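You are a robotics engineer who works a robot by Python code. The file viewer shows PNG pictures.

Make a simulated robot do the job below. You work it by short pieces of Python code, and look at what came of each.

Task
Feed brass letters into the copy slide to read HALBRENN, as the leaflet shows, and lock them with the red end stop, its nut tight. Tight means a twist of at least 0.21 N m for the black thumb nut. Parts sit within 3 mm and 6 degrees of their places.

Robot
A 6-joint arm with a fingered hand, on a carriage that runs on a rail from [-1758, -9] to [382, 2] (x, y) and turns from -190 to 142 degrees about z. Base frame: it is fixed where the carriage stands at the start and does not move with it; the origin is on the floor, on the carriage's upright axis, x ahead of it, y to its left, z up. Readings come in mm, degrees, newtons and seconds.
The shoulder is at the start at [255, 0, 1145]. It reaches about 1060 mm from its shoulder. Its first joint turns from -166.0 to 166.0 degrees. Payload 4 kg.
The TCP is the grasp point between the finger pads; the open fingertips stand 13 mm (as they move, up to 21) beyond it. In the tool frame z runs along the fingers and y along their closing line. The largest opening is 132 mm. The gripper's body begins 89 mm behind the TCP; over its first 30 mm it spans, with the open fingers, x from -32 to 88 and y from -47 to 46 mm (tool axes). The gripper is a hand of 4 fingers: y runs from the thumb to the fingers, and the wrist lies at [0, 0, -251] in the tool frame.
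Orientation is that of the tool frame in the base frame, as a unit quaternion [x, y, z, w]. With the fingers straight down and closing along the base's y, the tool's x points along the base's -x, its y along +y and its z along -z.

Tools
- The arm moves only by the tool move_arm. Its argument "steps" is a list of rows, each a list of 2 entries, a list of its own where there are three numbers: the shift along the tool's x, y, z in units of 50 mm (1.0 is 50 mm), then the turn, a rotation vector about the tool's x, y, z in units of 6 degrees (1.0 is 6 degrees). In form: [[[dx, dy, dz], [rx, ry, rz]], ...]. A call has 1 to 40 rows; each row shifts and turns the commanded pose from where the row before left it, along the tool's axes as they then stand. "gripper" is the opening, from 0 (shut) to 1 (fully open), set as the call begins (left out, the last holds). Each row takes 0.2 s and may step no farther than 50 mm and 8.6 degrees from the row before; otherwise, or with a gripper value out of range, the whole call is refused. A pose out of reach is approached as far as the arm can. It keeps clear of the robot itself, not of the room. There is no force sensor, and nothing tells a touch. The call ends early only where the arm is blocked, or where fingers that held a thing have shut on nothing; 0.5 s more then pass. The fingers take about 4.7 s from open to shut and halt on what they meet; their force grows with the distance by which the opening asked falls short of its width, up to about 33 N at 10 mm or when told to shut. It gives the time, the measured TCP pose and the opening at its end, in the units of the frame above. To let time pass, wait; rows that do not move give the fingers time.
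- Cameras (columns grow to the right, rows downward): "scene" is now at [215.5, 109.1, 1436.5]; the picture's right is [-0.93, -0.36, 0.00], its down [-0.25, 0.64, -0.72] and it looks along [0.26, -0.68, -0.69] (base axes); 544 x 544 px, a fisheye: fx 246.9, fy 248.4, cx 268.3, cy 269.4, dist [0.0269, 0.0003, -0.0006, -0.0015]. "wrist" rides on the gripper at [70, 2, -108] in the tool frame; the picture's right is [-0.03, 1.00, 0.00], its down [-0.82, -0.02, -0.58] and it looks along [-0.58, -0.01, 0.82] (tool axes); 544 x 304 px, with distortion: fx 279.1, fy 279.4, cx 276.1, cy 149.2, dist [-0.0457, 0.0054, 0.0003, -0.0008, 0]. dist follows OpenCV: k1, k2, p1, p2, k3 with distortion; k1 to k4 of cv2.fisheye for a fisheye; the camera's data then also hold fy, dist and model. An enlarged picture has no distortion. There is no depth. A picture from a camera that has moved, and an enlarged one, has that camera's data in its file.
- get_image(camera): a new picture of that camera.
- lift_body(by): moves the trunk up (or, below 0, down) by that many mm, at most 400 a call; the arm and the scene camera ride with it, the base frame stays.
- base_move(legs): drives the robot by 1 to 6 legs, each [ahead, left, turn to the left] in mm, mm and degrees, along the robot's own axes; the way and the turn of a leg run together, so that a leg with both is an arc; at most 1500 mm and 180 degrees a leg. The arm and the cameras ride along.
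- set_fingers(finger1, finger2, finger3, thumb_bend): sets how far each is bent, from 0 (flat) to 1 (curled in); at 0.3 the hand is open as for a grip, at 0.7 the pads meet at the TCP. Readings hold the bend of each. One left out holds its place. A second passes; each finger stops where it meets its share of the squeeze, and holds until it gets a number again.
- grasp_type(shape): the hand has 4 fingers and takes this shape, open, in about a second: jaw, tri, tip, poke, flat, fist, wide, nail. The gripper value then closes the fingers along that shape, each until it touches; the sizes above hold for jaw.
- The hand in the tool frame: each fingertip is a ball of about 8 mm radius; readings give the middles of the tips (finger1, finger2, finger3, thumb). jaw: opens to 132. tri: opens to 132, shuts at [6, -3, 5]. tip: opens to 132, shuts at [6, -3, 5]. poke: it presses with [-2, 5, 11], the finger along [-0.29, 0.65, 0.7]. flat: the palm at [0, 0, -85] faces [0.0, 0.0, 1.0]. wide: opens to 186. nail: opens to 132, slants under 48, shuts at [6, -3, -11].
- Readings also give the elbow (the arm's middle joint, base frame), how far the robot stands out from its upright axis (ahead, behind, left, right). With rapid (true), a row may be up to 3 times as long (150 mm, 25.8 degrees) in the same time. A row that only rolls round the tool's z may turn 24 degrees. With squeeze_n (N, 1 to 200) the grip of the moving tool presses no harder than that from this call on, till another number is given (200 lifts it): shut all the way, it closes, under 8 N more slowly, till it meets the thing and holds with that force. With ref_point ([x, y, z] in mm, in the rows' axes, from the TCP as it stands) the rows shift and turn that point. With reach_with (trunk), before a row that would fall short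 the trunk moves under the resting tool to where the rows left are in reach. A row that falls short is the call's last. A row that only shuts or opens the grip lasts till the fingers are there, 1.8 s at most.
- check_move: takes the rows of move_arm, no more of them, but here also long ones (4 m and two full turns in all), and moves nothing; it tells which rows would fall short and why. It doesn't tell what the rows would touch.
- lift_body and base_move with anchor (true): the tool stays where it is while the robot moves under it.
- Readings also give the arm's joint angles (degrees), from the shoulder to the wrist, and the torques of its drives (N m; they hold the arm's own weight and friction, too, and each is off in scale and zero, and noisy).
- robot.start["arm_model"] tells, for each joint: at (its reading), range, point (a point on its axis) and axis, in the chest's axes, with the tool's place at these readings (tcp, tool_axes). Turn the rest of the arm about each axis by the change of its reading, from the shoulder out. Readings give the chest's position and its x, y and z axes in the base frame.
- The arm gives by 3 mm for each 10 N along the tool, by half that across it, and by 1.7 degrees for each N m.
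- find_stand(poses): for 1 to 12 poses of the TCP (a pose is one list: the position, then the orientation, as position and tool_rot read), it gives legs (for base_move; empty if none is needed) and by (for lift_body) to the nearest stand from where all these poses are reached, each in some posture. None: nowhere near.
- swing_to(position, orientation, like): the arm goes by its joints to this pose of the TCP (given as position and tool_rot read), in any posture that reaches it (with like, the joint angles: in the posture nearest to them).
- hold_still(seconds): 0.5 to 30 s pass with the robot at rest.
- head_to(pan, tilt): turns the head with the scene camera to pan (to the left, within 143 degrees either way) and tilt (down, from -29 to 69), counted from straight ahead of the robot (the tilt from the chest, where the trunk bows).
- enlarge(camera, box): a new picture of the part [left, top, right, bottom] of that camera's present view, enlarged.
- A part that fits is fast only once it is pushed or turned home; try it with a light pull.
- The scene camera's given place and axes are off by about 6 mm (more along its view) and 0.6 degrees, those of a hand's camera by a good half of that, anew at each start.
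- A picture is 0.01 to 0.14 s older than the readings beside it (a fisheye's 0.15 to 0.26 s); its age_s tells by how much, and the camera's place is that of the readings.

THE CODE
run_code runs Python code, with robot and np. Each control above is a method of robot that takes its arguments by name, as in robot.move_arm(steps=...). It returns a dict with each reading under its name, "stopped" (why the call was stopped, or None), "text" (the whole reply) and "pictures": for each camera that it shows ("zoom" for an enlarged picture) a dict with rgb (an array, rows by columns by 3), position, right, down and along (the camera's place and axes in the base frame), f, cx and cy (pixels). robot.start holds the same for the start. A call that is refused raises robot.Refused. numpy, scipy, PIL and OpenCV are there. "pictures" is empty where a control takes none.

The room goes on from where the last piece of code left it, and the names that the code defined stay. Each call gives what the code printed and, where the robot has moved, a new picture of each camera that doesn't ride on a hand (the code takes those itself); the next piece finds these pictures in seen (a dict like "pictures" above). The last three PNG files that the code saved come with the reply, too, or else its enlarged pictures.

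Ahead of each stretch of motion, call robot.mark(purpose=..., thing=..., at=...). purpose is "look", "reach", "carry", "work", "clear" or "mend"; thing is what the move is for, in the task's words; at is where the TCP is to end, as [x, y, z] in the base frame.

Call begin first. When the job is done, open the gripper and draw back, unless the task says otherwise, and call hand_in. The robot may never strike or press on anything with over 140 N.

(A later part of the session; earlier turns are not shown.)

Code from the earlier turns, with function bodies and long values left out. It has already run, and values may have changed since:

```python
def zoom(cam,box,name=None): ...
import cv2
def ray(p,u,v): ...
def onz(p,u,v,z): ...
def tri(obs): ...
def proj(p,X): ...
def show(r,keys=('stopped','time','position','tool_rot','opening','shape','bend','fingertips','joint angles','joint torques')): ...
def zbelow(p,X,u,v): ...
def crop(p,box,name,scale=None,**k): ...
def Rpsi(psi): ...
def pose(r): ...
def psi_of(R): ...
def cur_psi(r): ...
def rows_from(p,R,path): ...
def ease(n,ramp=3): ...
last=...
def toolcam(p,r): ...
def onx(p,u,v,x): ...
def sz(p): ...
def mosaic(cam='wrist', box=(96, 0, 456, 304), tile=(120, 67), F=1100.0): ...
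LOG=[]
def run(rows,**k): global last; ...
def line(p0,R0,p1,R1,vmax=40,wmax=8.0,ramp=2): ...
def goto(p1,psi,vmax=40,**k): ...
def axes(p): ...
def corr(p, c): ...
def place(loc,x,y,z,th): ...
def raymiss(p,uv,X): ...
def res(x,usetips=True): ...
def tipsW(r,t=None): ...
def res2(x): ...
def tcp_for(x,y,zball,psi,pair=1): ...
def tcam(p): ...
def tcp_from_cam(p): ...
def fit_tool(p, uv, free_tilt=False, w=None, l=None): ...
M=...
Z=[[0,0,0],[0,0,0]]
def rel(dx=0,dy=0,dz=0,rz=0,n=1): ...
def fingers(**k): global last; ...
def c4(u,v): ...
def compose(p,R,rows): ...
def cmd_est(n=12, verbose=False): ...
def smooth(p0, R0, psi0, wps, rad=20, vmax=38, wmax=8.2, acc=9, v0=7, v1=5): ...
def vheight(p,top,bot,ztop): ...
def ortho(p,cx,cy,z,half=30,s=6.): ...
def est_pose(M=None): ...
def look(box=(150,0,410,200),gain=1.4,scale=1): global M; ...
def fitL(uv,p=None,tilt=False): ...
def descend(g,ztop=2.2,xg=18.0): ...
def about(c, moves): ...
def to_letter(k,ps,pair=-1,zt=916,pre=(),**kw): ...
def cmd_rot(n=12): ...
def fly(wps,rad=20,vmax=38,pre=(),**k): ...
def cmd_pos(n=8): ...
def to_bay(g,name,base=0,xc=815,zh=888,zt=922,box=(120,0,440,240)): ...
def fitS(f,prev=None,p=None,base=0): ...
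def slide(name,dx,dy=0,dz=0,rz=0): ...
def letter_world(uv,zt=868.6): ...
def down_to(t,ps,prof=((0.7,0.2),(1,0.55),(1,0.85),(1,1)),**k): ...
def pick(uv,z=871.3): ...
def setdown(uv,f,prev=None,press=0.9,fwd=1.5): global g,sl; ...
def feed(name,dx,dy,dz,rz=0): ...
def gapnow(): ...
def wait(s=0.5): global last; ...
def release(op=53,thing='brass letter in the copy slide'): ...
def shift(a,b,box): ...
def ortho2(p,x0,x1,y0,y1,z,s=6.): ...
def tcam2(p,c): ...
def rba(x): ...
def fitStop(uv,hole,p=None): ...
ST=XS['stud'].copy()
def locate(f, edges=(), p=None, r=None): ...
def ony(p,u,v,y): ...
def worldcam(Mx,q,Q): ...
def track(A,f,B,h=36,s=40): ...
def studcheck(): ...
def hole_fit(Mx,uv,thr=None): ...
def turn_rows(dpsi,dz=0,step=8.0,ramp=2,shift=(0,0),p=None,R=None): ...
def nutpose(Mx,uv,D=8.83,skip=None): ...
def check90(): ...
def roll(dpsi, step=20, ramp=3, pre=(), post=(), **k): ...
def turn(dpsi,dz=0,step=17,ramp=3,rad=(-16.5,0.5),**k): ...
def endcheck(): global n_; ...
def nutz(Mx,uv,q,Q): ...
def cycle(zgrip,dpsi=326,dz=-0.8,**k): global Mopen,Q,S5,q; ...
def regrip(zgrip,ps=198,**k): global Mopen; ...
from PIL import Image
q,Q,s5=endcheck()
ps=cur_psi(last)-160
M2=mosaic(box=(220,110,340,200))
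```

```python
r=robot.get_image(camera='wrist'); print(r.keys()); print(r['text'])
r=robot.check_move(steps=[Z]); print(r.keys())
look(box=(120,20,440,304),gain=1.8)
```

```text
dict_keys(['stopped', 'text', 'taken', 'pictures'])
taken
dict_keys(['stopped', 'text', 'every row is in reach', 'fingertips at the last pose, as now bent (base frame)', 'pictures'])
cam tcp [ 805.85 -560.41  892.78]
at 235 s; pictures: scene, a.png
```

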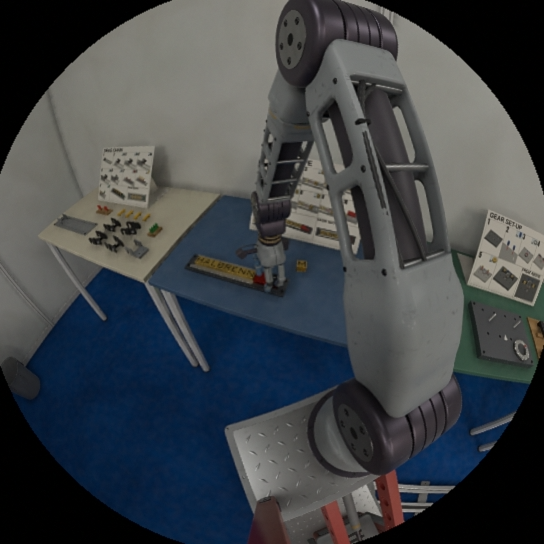

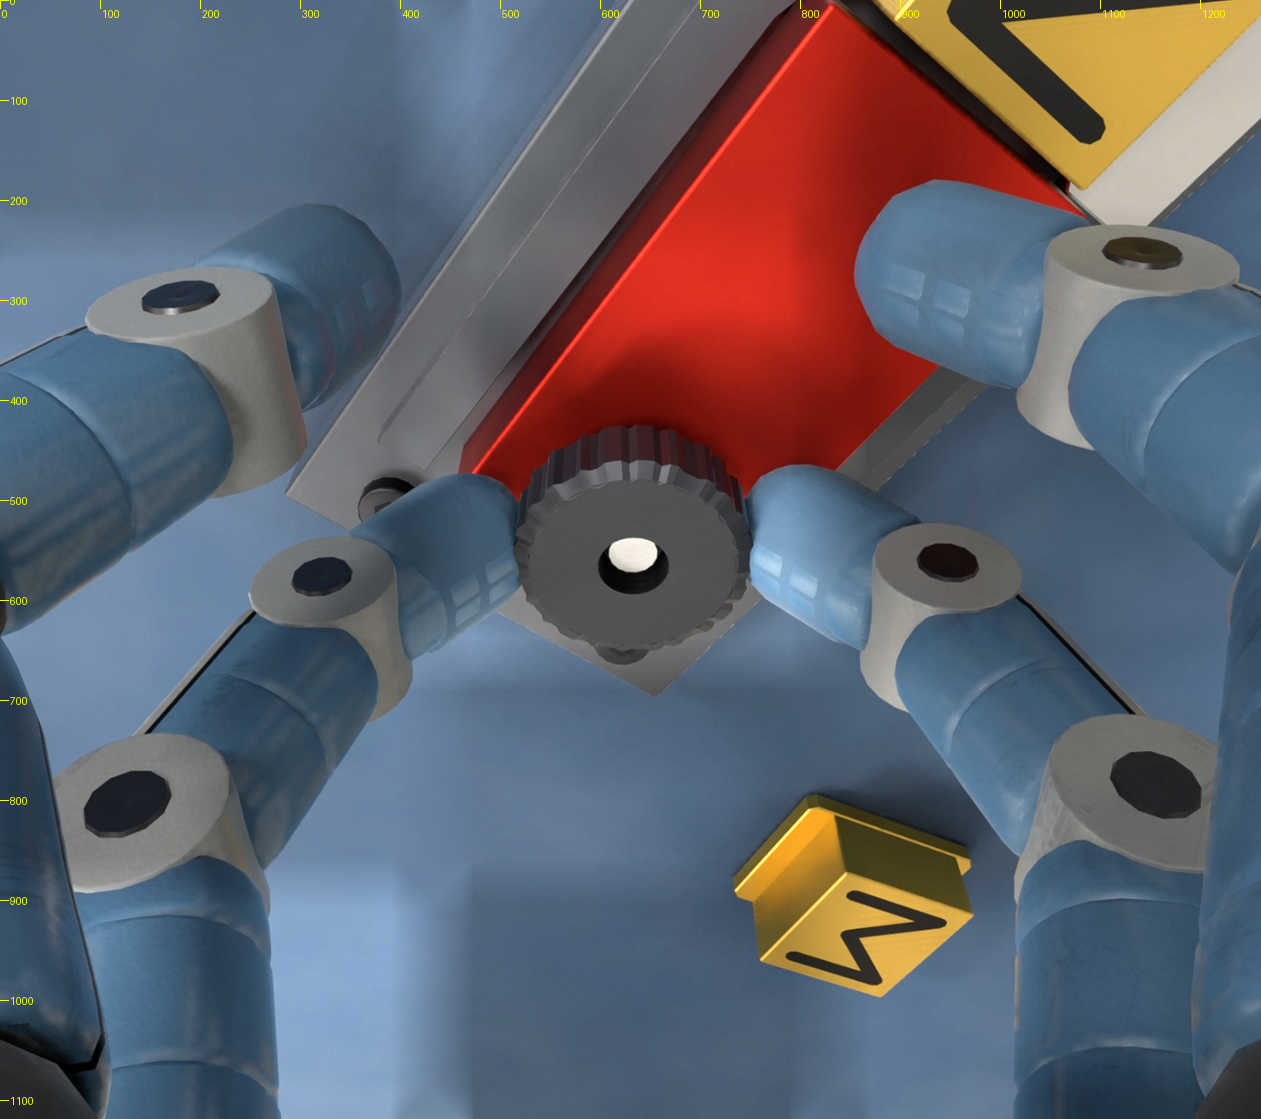

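```python
M60=M
def tq7(n=4):
    global last
    v=[]
    for i in range(n):
        last=robot.hold_still(seconds=0.5); v.append(last['joint torques'])
    v=np.array(v); print(v[:,6],'mean',v.mean(0).round(2)); return v
v=tq7(4)
print(last['text'])
free=[l[2]['joint torques'][6] for l in LOG[:-6] if 'joint torques' in l[2]]
print(len(free),np.mean(free),np.median(free),np.std(free))
```

```text
[ 0.01  0.08 -0.02  0.03] mean [  0.52 -21.94   0.27  -5.22   0.15  -0.04   0.02]
time: 237.5
position: [806.1, -559.2, 892.8]
tool_rot: [0.944, 0.329, 0.003, 0.003]
opening: 50.1
shape: fingers
bend: [0.55, 0.62, 0.62, 0.55]
fingertips: [[18.0, 32.1, 4.9], [-18.2, 19.7, 8.3], [-17.3, -20.1, 6.7], [17.4, -32.7, 6.4]]
joint angles: [1.0, 34.7, 0.0, 121.1, 0.2, 23.9, -0.1]
joint torques: [0.5, -22.31, 0.27, -5.54, 0.12, -0.05, 0.03]
elbow: [686.4, -410.7, 1469.7]
trunk travel left (down, up): [-460.0, 168.0]
robot x, y, heading: [351.3, -1.1, -50.5]
stands out: [788.0, 1580.0, 284.0, 1897.0]
chest position: [515.2, -195.8, 1143.6]
chest axes: [[0.6355, -0.7721, 0.0], [0.7721, 0.6355, 0.0], [0.0, 0.0, 1.0]]
head pan, tilt: [-20.0, 45.9]
103 -0.06019417475728155 -0.05 0.05496654909546902
at 238 s; pictures: scene
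```

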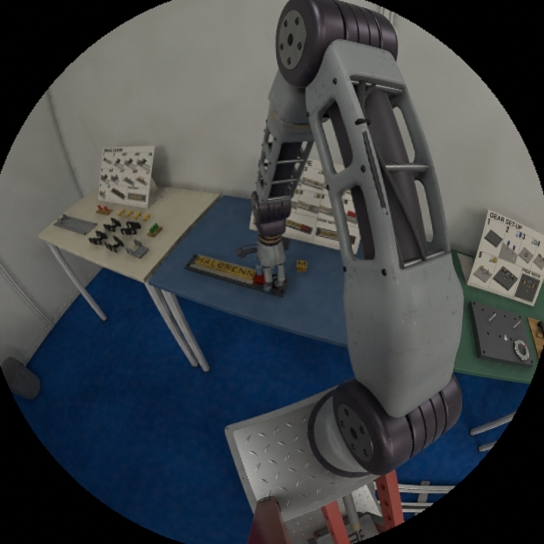

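```python
zz=robot.enlarge(camera='wrist',box=[235,125,325,190])['pictures']['zoom']; print(zz['rgb'].shape,zz['f'])
Image.fromarray(np.clip(zz['rgb'].astype(float)*2.5,0,255).astype(np.uint8)).resize((zz['rgb'].shape[1]*2,zz['rgb'].shape[0]*2),Image.LANCZOS).save('c.png')
```

```text
(307, 544, 3) 1316.8
at 238 s; pictures: c.png
```

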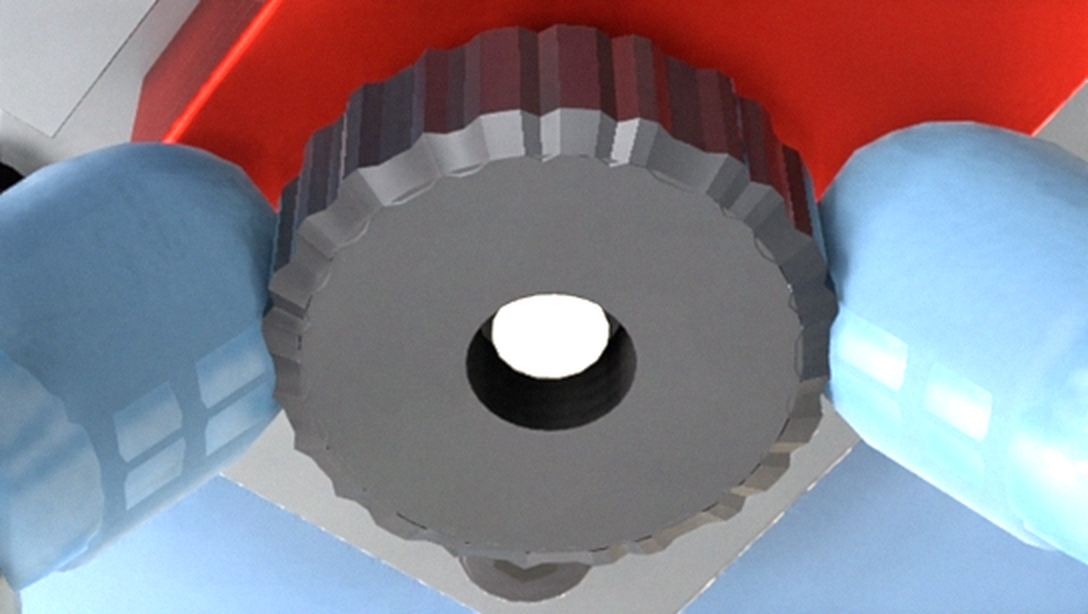

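```python
def holeuv(Mx):
    g=Mx['rgb'].astype(float).mean(2)
    u0=Mx['cx']+(635-M60['cx']); v0=Mx['cy']+(562-M60['cy'])
    return (u0,v0)
def unwrap(Mx,uv=None,n=None):
    T=tcam(Mx); q,Q=tcp_from_cam(Mx)
    if n is None: n=nutpose(Mx,uv or holeuv(Mx),skip=(185,355))
    c=np.array(n[:3]); A=np.arange(0,360,0.25)
    dw=np.c_[np.cos(np.radians(A)),np.sin(np.radians(A)),0*A]; dt=Q.inv().apply(dw); dt[:,2]=0
    prof=[(r,0) for r in np.arange(11.5,13.4,0.05)]+[(13.4+s,s) for s in np.arange(0,1.6,0.035)]+[(15,1.6+s) for s in np.arange(0,6,0.1)]
    out=[]
    for r,z in prof:
        X=c+r*dt+[0,0,z]-np.array(T['position'])
        u=T['cx']+T['f']*(X@T['right'])/(X@T['along']); v=T['cy']+T['f']*(X@T['down'])/(X@T['along'])
        out.append(cv2.remap(Mx['rgb'],u.astype(np.float32)[None],v.astype(np.float32)[None],cv2.INTER_CUBIC)[0])
    return np.array(out),psi_of(Q)
U0,p0=unwrap(Mopen,(240,203)); U1,p1=unwrap(M2,(240,213)); print(p0,p1)
def ctr(U,p): return np.roll(U,int(round((180-p)*4)),axis=1)
Image.fromarray(np.clip(np.vstack([ctr(U0,p0),ctr(U1,p1)]).astype(float)*3,0,255).astype(np.uint8)).save('c.png')
```

```text
nut top x,y,z,rx,ry [-18.49  -0.16   3.94   1.12   2.33] rms 0.018
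nut top x,y,z,rx,ry [-19.21  -0.13   2.72   0.42  -0.67] rms 0.014
-162.04019227925676 38.15672856553013
at 238 s; pictures: c.png
```

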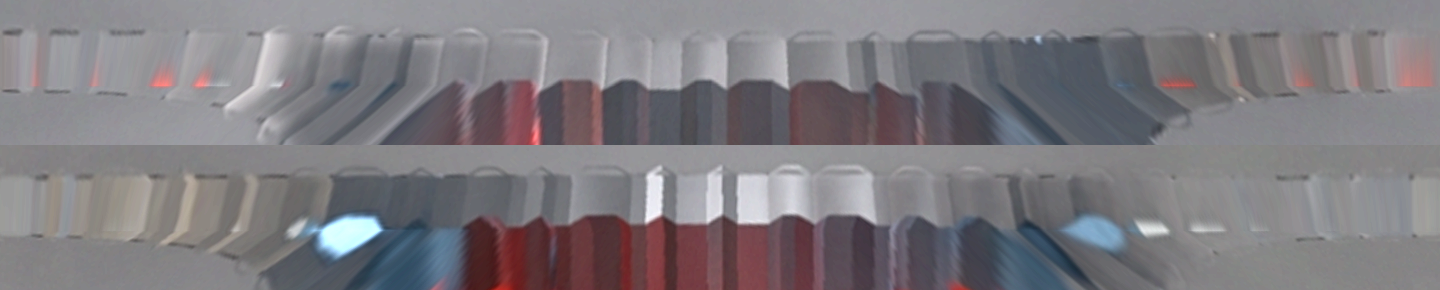

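```python
ps=cur_psi(last)-25
robot.mark(purpose='work',thing='black thumb nut',at=[float(x) for x in np.r_[ST[:2]+16.5*np.array([np.cos(np.radians(ps)),np.sin(np.radians(ps))]),891.5]])
run([Z],squeeze_n=200)
fingers(finger2=0.74,finger3=0.74)
Ma=mosaic(box=(220,110,340,200))
turn(-25,0,step=5,rad=None)
Mb=mosaic(box=(220,110,340,200))
v=tq7(3)
Ua,pa=unwrap(Ma,(240,213)); Ub,pb=unwrap(Mb,(240,213))
Image.fromarray(np.clip(np.vstack([ctr(U1,p1),ctr(Ua,p1),ctr(Ub,p1)]).astype(float)*3,0,255).astype(np.uint8)).save('c.png')
Image.fromarray(np.clip(np.hstack([Ma['rgb'],Mb['rgb']]).astype(float)*2,0,255).astype(np.uint8)).save('b.png')
```

```text
t 237.8 stop None pos [806.1, -559.2, 892.8] psi 38.43 tilt [ 0.44 -0.21] open 50.1
  tips [[18.0, 32.1, 4.9], [-18.2, 19.7, 8.3], [-17.3, -20.1, 6.7], [17.4, -32.7, 6.4]] tq [0.27, -21.58, 0.12, -4.93, 0.27, -0.12, 0.09] j [1.0, 34.7, 0.0, 121.1, 0.2, 23.9, -0.1]
t 238.7 stop None pos [806.1, -559.2, 892.6] open 50.1 bend [0.55, 0.62, 0.62, 0.55] 
  tips [[18.0, 32.1, 4.9], [-18.0, 20.2, 6.8], [-17.3, -20.1, 6.7], [17.4, -32.7, 6.4]] tq [0.54, -22.41, 0.13, -5.18, 0.15, -0.05, 0.02]
rows 8 shift [0 0] cmd z 892.08
t 240.7 stop None pos [807.1, -567.5, 892.4] psi 13.33 tilt [ 0.04 -0.34] open 50.1
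  tips [[18.0, 32.1, 4.9], [-17.7, 20.4, 7.3], [-18.3, -18.9, 7.3], [17.4, -32.7, 6.4]] tq [-0.4, -23.79, 0.37, -4.96, 0.46, 0.17, 0.11] j [1.1, 35.2, 0.0, 119.9, -0.6, 24.7, 25.5]
[ 0.   -0.04  0.04] mean [ -0.44 -23.52   0.47  -5.5    0.32   0.11   0.  ]
nut top x,y,z,rx,ry [-20.14  -0.06   3.66   0.22   1.03] rms 0.014
nut top x,y,z,rx,ry [-19.2    0.89   4.37  -0.44   1.54] rms 0.015
at 242 s; pictures: scene, c.png, b.png
```

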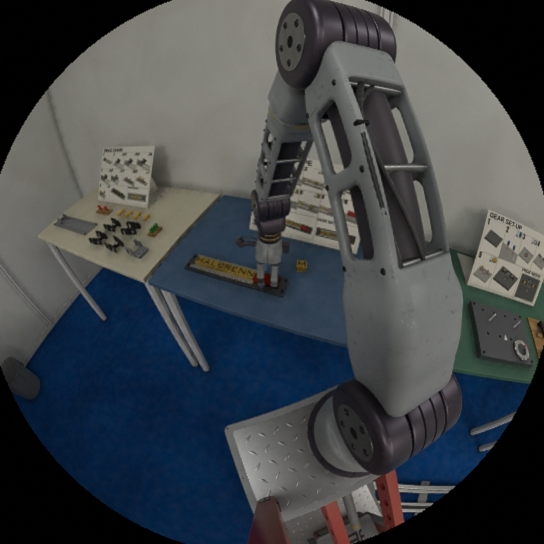

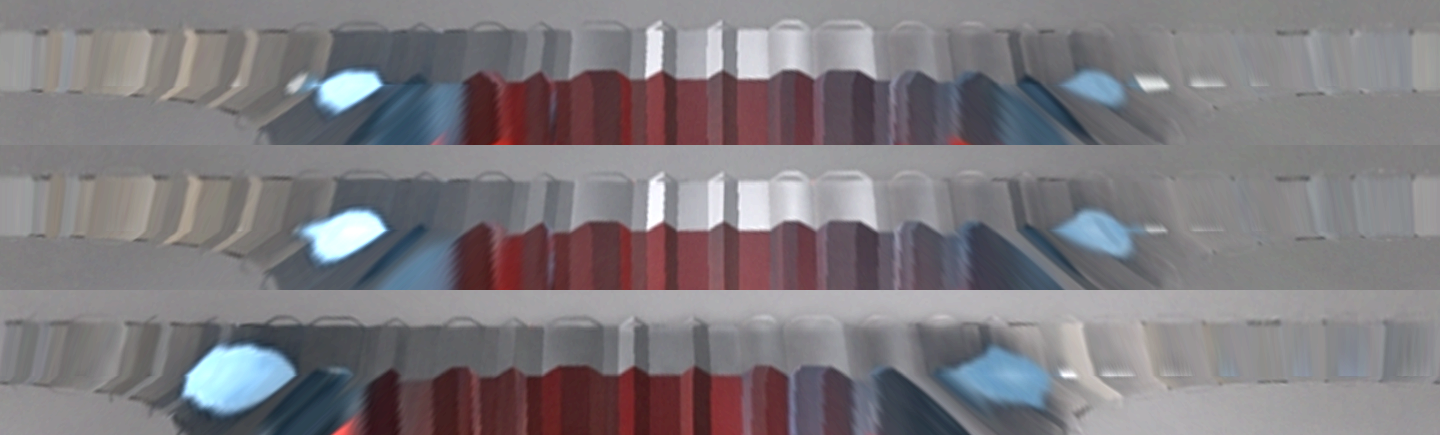

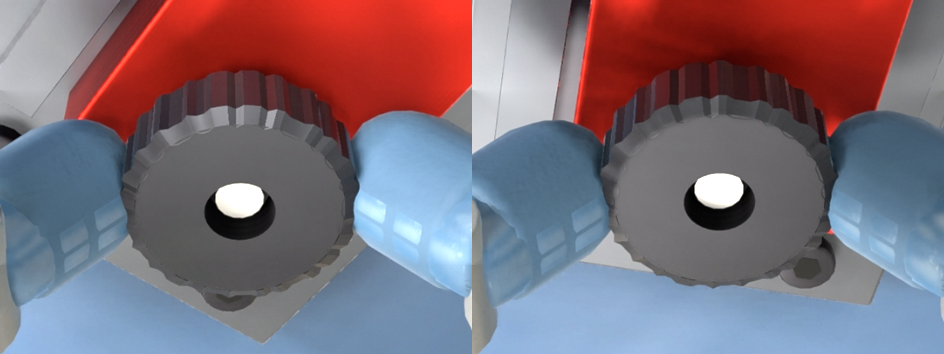

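```python
robot.mark(purpose='work',thing='black thumb nut',at=[float(ST[0]),float(ST[1]),891.3])
print(cmd_pos(),last['position'])
fly([(ST[0],ST[1],891.3,None)],pre=[Z],gripper=0.27,vmax=6)
look(box=(160,20,400,220),gain=1.8)
```

```text
[ 807.93 -566.46  892.41] [807.0, -567.5, 892.5]
rows 4 goal [ 791.7 -570.6  891.3   13.1]
t 243.6 stop None pos [791.6, -571.1, 890.4] psi 13.21 tilt [-0.09 -0.24] open 35.6
  tips [[17.4, 26.0, 4.3], [-17.6, 25.5, 4.5], [-17.9, -26.0, 4.7], [19.8, -25.9, 5.9]] tq [-0.86, -22.14, 0.44, -5.15, 0.08, -0.08, -0.01] j [2.9, 35.0, 0.0, 121.0, -0.6, 23.8, 23.9]
cam tcp [ 791.73 -569.49  891.13]
at 244 s; pictures: scene, a.png
```

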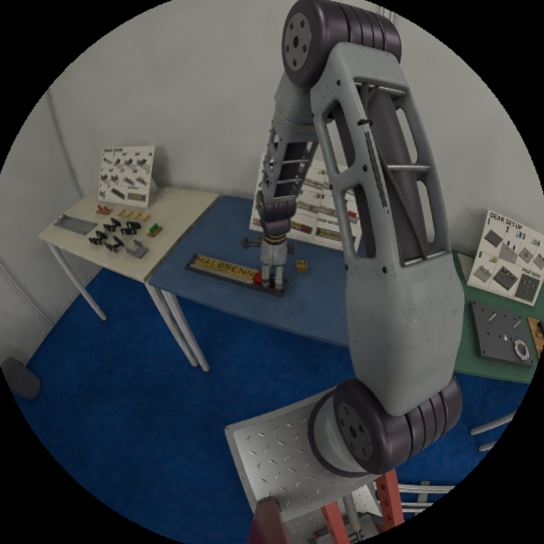

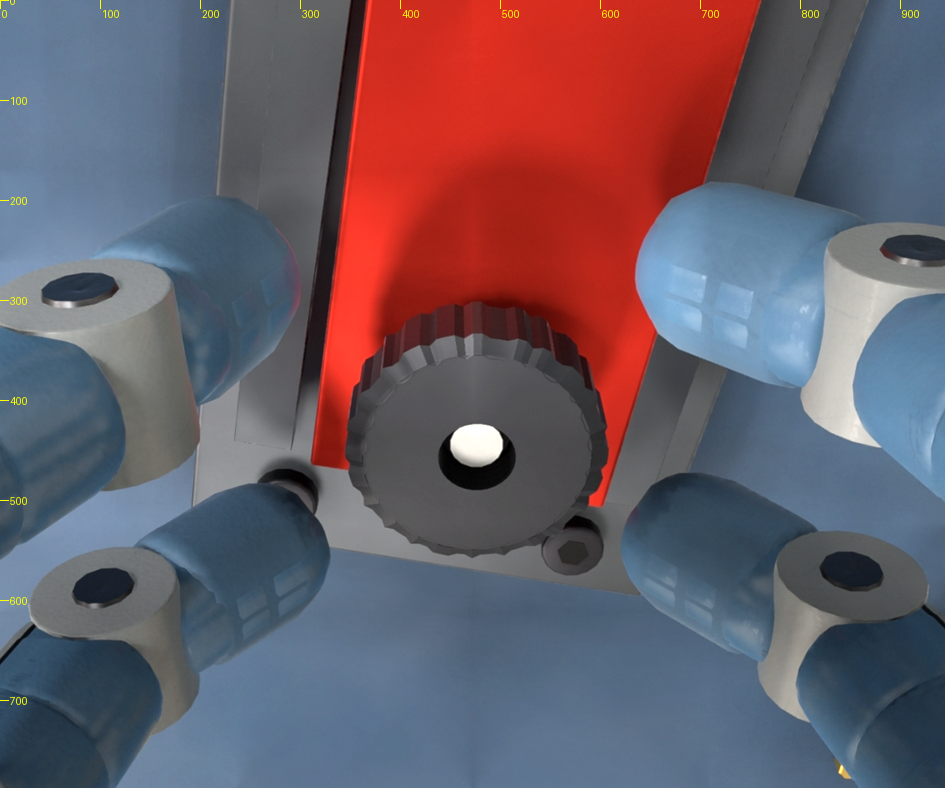

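```python
Mc=M
n=nutpose(Mc,(477,457),skip=(185,355))
assert abs(n[0])<3.5 and abs(n[1])<2
run([Z,Z],gripper=0)
Md=look(box=(160,20,400,220),gain=1.8)
n=nutpose(Md,(477,457),skip=(185,355))
```

```text
nut top x,y,z,rx,ry [-2.5   0.37  1.33  0.65  1.41] rms 0.012
t 245.9 stop None pos [790.2, -573.1, 888.3] psi 13.33 tilt [ 0.05 -0.46] open 0.1
  tips [[18.1, 9.4, 4.9], [-18.2, 3.7, 4.0], [-17.9, -3.0, 0.9], [20.5, 4.1, 0.9]] tq [-3.72, -23.59, 0.19, -4.19, 1.06, 0.35, -0.05] j [3.1, 35.1, 0.0, 121.0, -0.5, 23.5, 23.5]
cam tcp [ 789.58 -571.3   889.21]
code118:8: RuntimeWarning: invalid value encountered in scalar divide
  d=np.gradient(v); i=d.argmax(); w=np.clip(d[max(i-6,0):i+7],0,None); rr=(r[max(i-6,0):i+7]*w).sum()/w.sum()
nut top x,y,z,rx,ry [-17.12  -0.7   23.78  10.64  19.24] rms 0.164
at 246 s; pictures: scene, a.png
```

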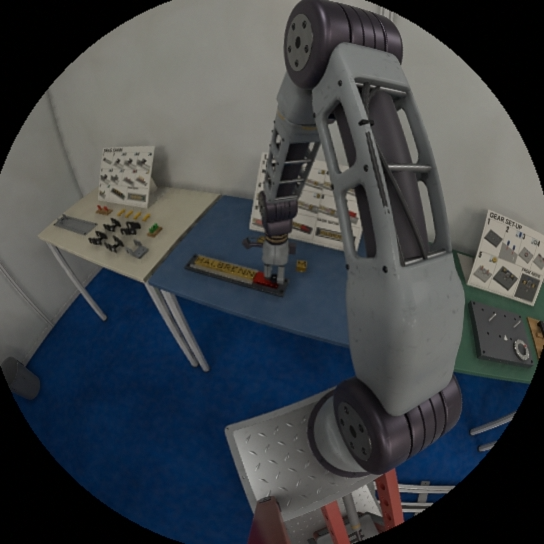

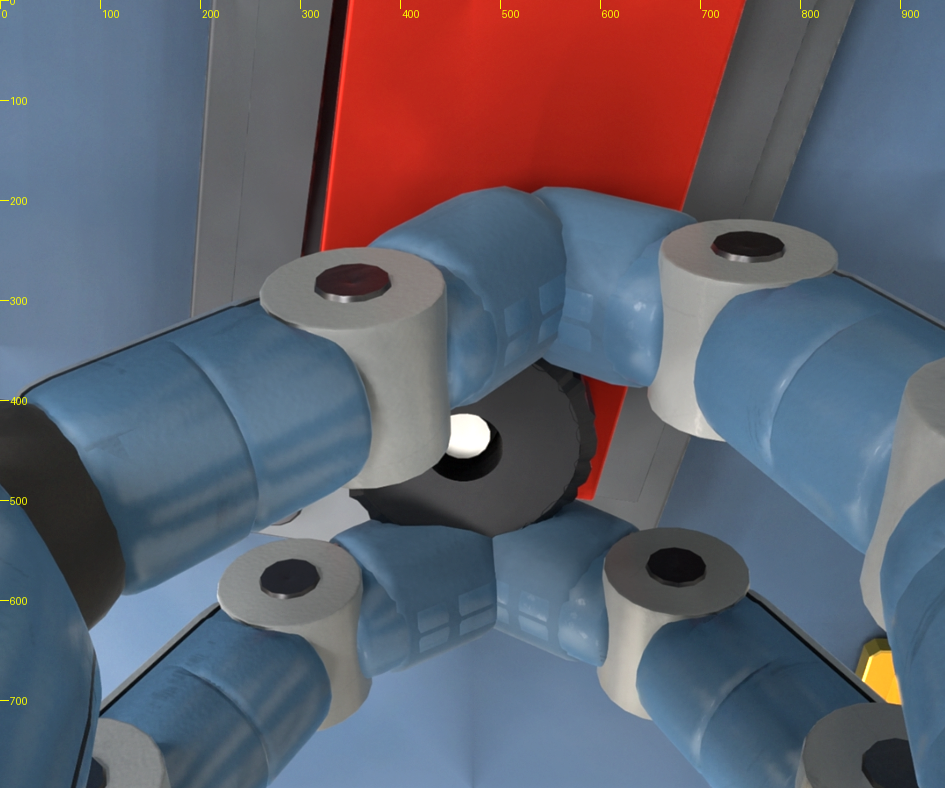

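```python
s6=zoom('scene',[252,255,297,300]); crop(s6,[60,60,500,500],'b.png',scale=2.2,gain=2.2)
print(last['text']); print(cmd_pos())
```

```text
time: 245.9
position: [790.2, -573.1, 888.3]
tool_rot: [0.993, 0.116, 0.0, 0.004]
opening: 0.1
shape: tip
bend: [0.69, 0.72, 0.73, 0.74]
fingertips: [[18.1, 9.4, 4.9], [-18.2, 3.7, 4.0], [-17.9, -3.0, 0.9], [20.5, 4.1, 0.9]]
joint angles: [3.1, 35.1, 0.0, 121.0, -0.5, 23.5, 23.5]
joint torques: [-3.72, -23.59, 0.19, -4.19, 1.06, 0.35, -0.05]
elbow: [679.0, -418.5, 1467.4]
joints allow a turn about the tool's z of: [150.0, -190.0]
trunk travel left (down, up): [-460.0, 168.0]
robot x, y, heading: [351.3, -1.1, -50.6]
stands out: [779.0, 1579.0, 284.0, 1897.0]
chest position: [515.0, -196.1, 1143.5]
chest axes: [[0.6353, -0.7723, -0.0001], [0.7723, 0.6353, 0.0002], [-0.0001, -0.0002, 1.0]]
head pan, tilt: [-20.0, 45.9]
[ 791.41 -570.86  891.21]
at 246 s; pictures: scene, b.png
```

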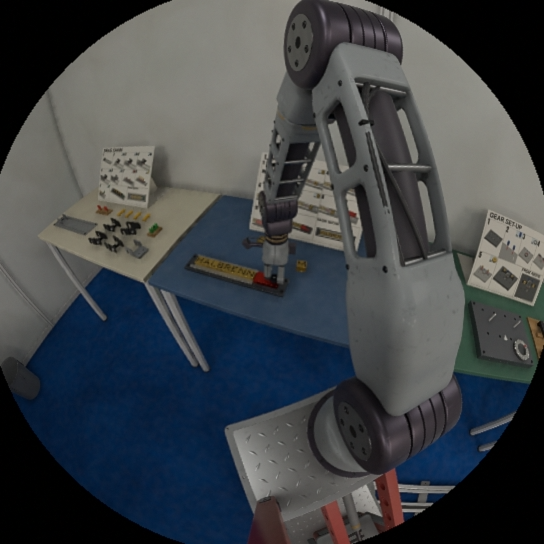

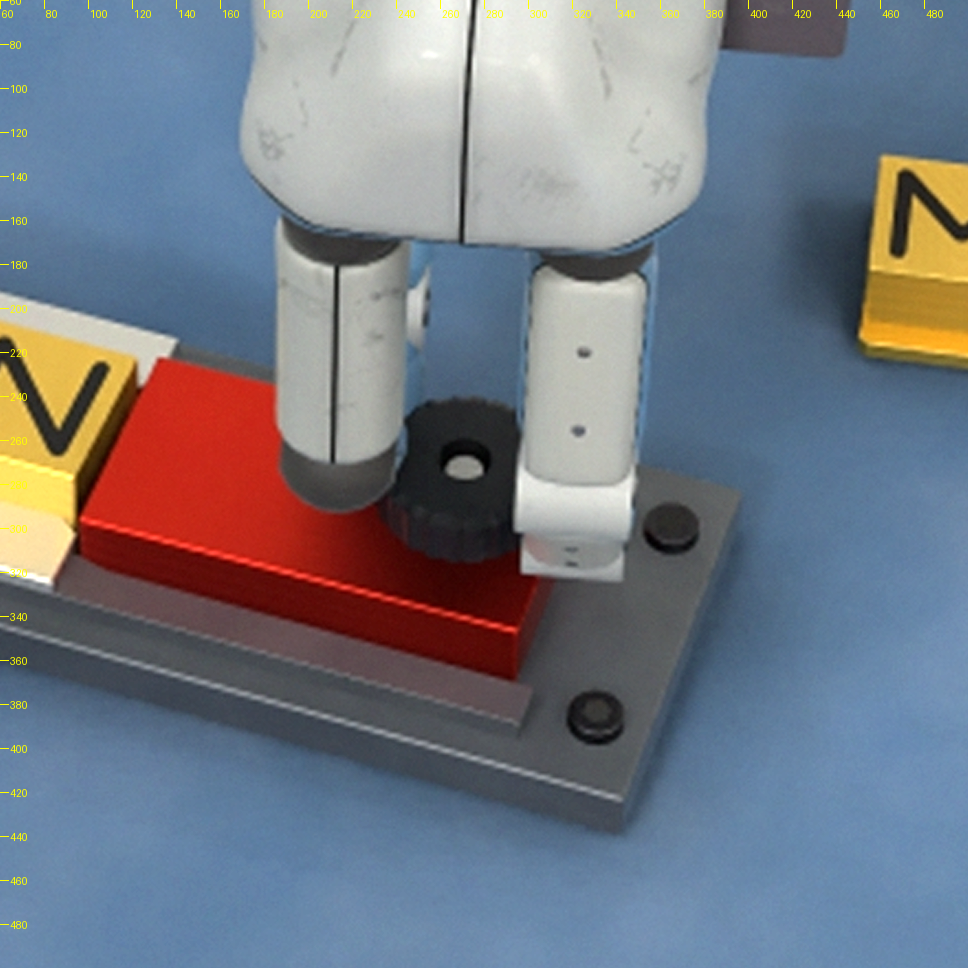

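```python
robot.mark(purpose='work',thing='black thumb nut',at=[float(ST[0]),float(ST[1]),890.0])
turn(-30,-1.2,step=5,rad=None)
v=tq7(2)
Me=look(box=(160,20,400,220),gain=2.2)
```

```text
rows 9 shift [0 0] cmd z 890.01
t 248.1 stop None pos [789.4, -572.1, 888.7] psi -16.44 tilt [ 0. -0.] open 0.1
  tips [[18.2, 9.8, 6.8], [-17.9, 6.5, 4.5], [-17.8, -0.8, 0.9], [20.3, 3.4, -0.5]] tq [-2.69, -23.32, 0.24, -6.27, 0.9, -0.5, 0.11] j [3.4, 35.3, 0.0, 120.7, 0.1, 24.1, 52.5]
[0.1  0.17] mean [ -3.2  -22.28   0.55  -6.19   0.96  -0.58   0.14]
cam tcp [ 789.67 -571.66  889.27]
at 249 s; pictures: scene, a.png
```

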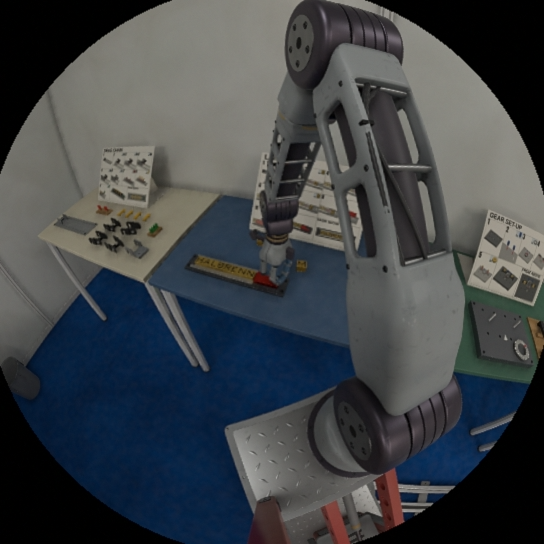

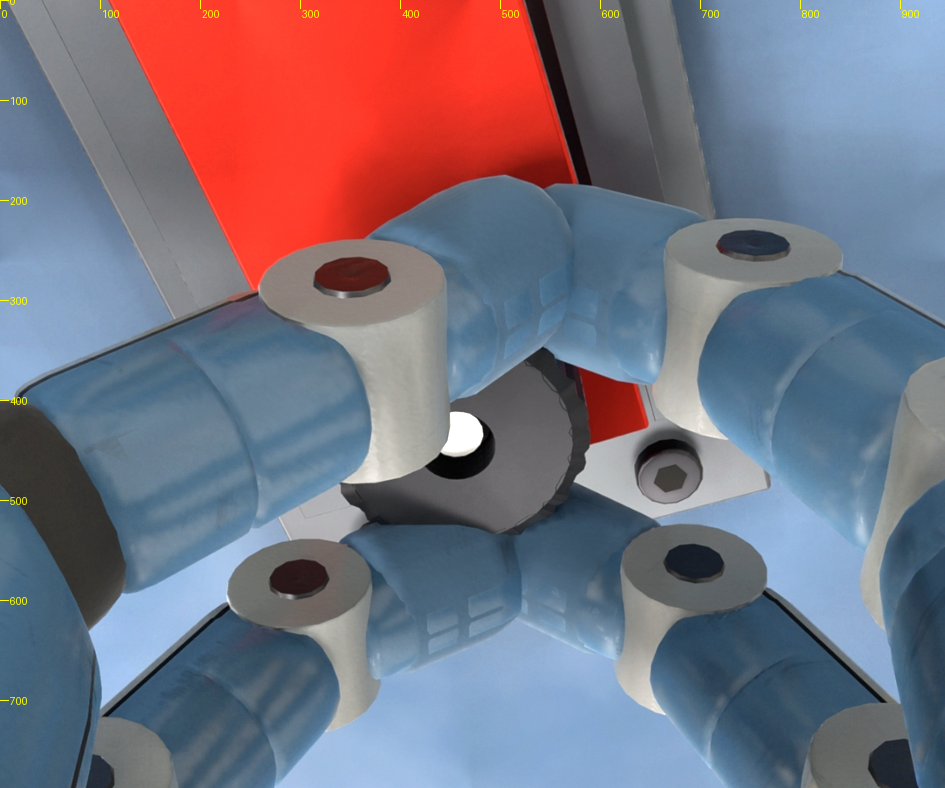

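```python
def cr(Mx,b,s,g): 
    a=np.clip(Mx['rgb'][b[1]:b[3],b[0]:b[2]].astype(float)*g,0,255).astype(np.uint8); return cv2.resize(a,None,fx=s,fy=s,interpolation=cv2.INTER_CUBIC)
Image.fromarray(np.hstack([cr(Mc,(477+20,457-130,477+145,457+110),4,3),cr(Md,(464+20,448-130,464+145,448+110),4,5),cr(Me,(456+20,446-130,456+145,446+110),4,4)])).save('c.png')
```

```text
at 249 s; pictures: c.png
```

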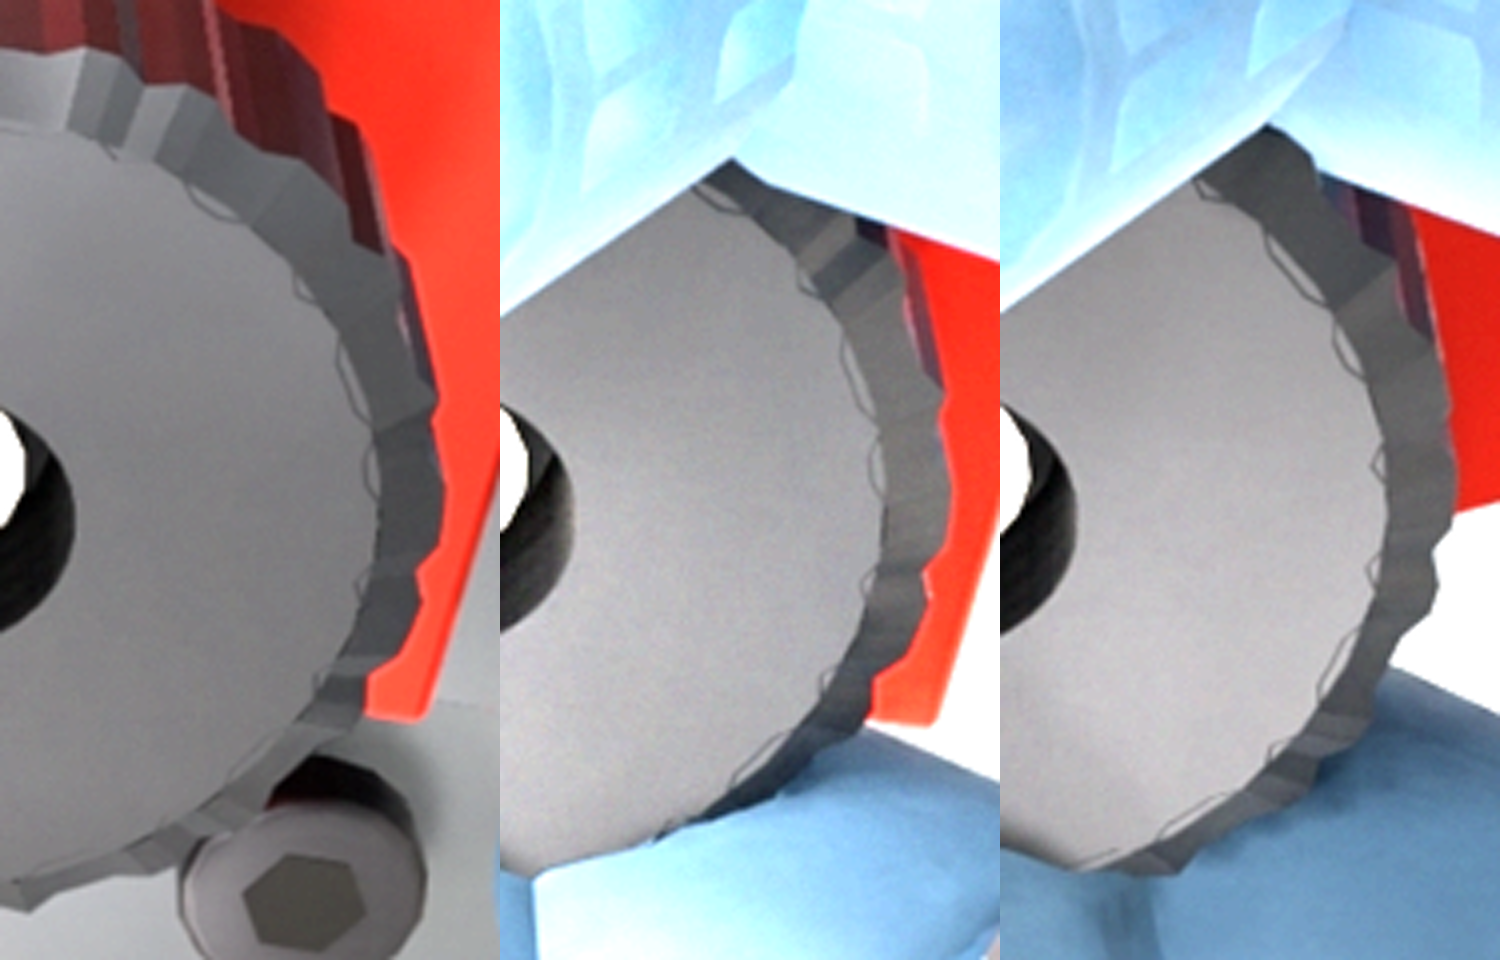

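```python
robot.mark(purpose='work',thing='black thumb nut',at=[float(ST[0]),float(ST[1]),889.0])
turn(-40,-1.0,step=8,ramp=2,rad=None)
v=tq7(3)
Mf=look(box=(160,20,400,220),gain=2.2)
g=Mf['rgb'].astype(float).mean(2)[390:480,420:520]; ys,xs=np.nonzero(g>0.8*g.max()); print(xs.mean()+420,ys.mean()+390)
Image.fromarray(np.hstack([cr(Md,(464+20,448-130,464+145,448+110),4,5),cr(Me,(456+20,446-130,456+145,446+110),4,4),cr(Mf,(456+20,446-130,456+145,446+110),4,4)])).save('c.png')
```

```text
rows 7 shift [0 0] cmd z 888.62
t 250.9 stop None pos [789.2, -570.1, 889.3] psi -56.87 tilt [-0.11 -0.2 ] open 0.1
  tips [[18.2, 9.8, 6.8], [-17.9, 6.5, 4.5], [-17.8, 0.3, 1.2], [20.3, 3.4, -0.5]] tq [-3.44, -21.62, 0.14, -5.7, 0.65, -0.57, -0.15] j [3.2, 35.1, 0.0, 121.1, -0.4, 23.7, 93.5]
[ 0.   -0.01 -0.04] mean [ -2.44 -21.18   0.34  -5.84   0.72  -0.58  -0.02]
cam tcp [ 789.71 -569.69  888.67]
465.1741214057508 423.21565495207665
at 252 s; pictures: scene, a.png, c.png
```

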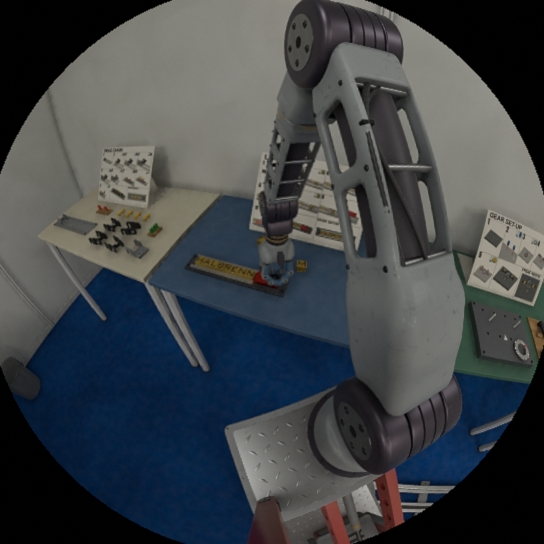

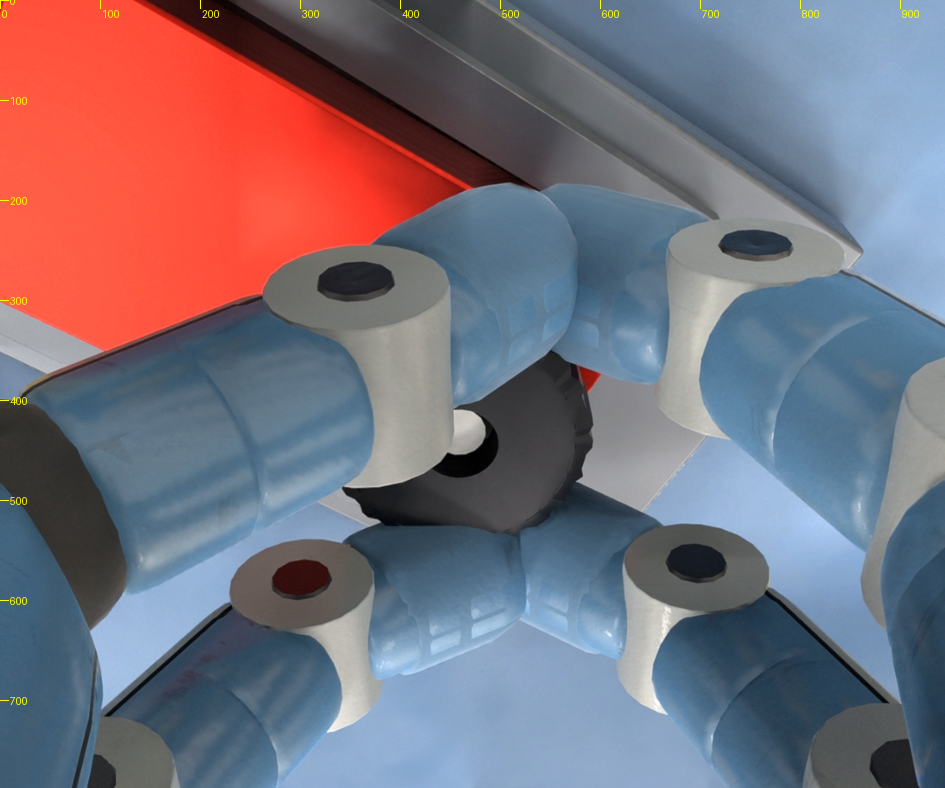

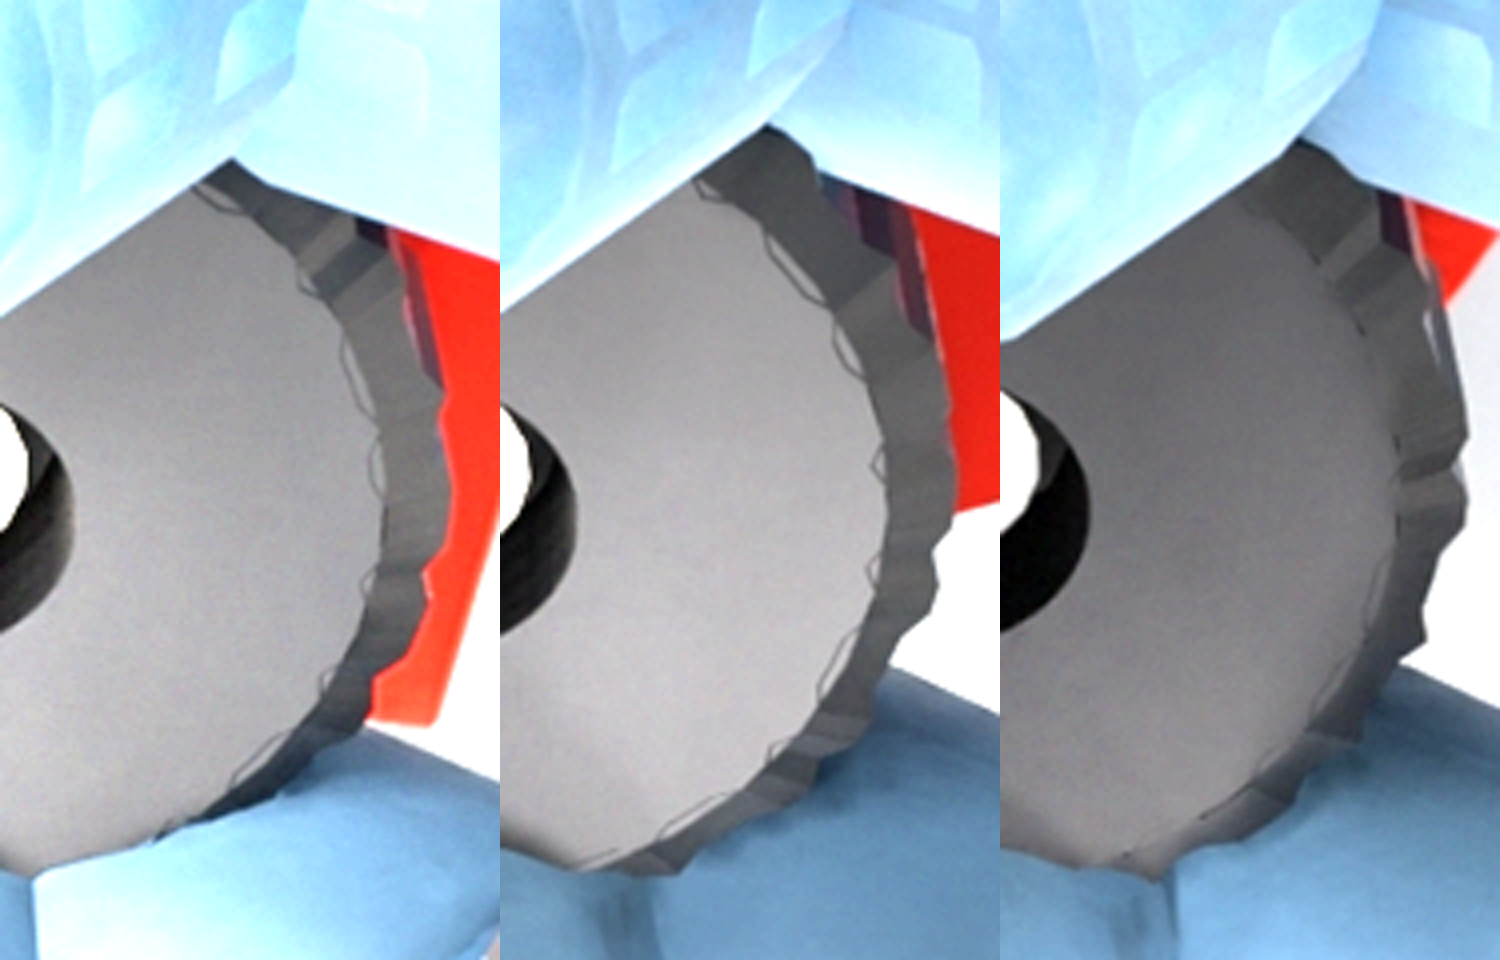

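```python
robot.mark(purpose='work',thing='black thumb nut',at=[float(ST[0]),float(ST[1]),888.6])
turn(-6,0,step=0.9,ramp=3,rad=None)
v=tq7(5)
Mg=look(box=(160,20,400,220),gain=2.2)
Image.fromarray(np.hstack([cr(Me,(456+20,446-130,456+145,446+110),4,4),cr(Mf,(456+20,446-130,456+145,446+110),4,4),cr(Mg,(456+20,446-130,456+145,446+110),4,4)])).save('c.png')
```

```text
rows 9 shift [0 0] cmd z 888.48
t 254.5 stop None pos [789.7, -571.6, 889.2] psi -62.77 tilt [-0.37 -0.17] open 0.1
  tips [[18.2, 9.8, 6.8], [-18.4, 8.7, 4.4], [-17.8, 0.3, 1.2], [20.3, 3.4, -0.5]] tq [-1.25, -20.39, 0.44, -5.23, 0.77, -0.44, 0.15] j [3.1, 35.2, 0.0, 121.0, -0.7, 23.9, 99.6]
[0.16 0.14 0.08 0.17 0.16] mean [ -1.64 -20.79   0.41  -5.32   0.73  -0.3    0.14]
cam tcp [ 787.93 -570.62  888.27]
at 257 s; pictures: scene, a.png, c.png
```

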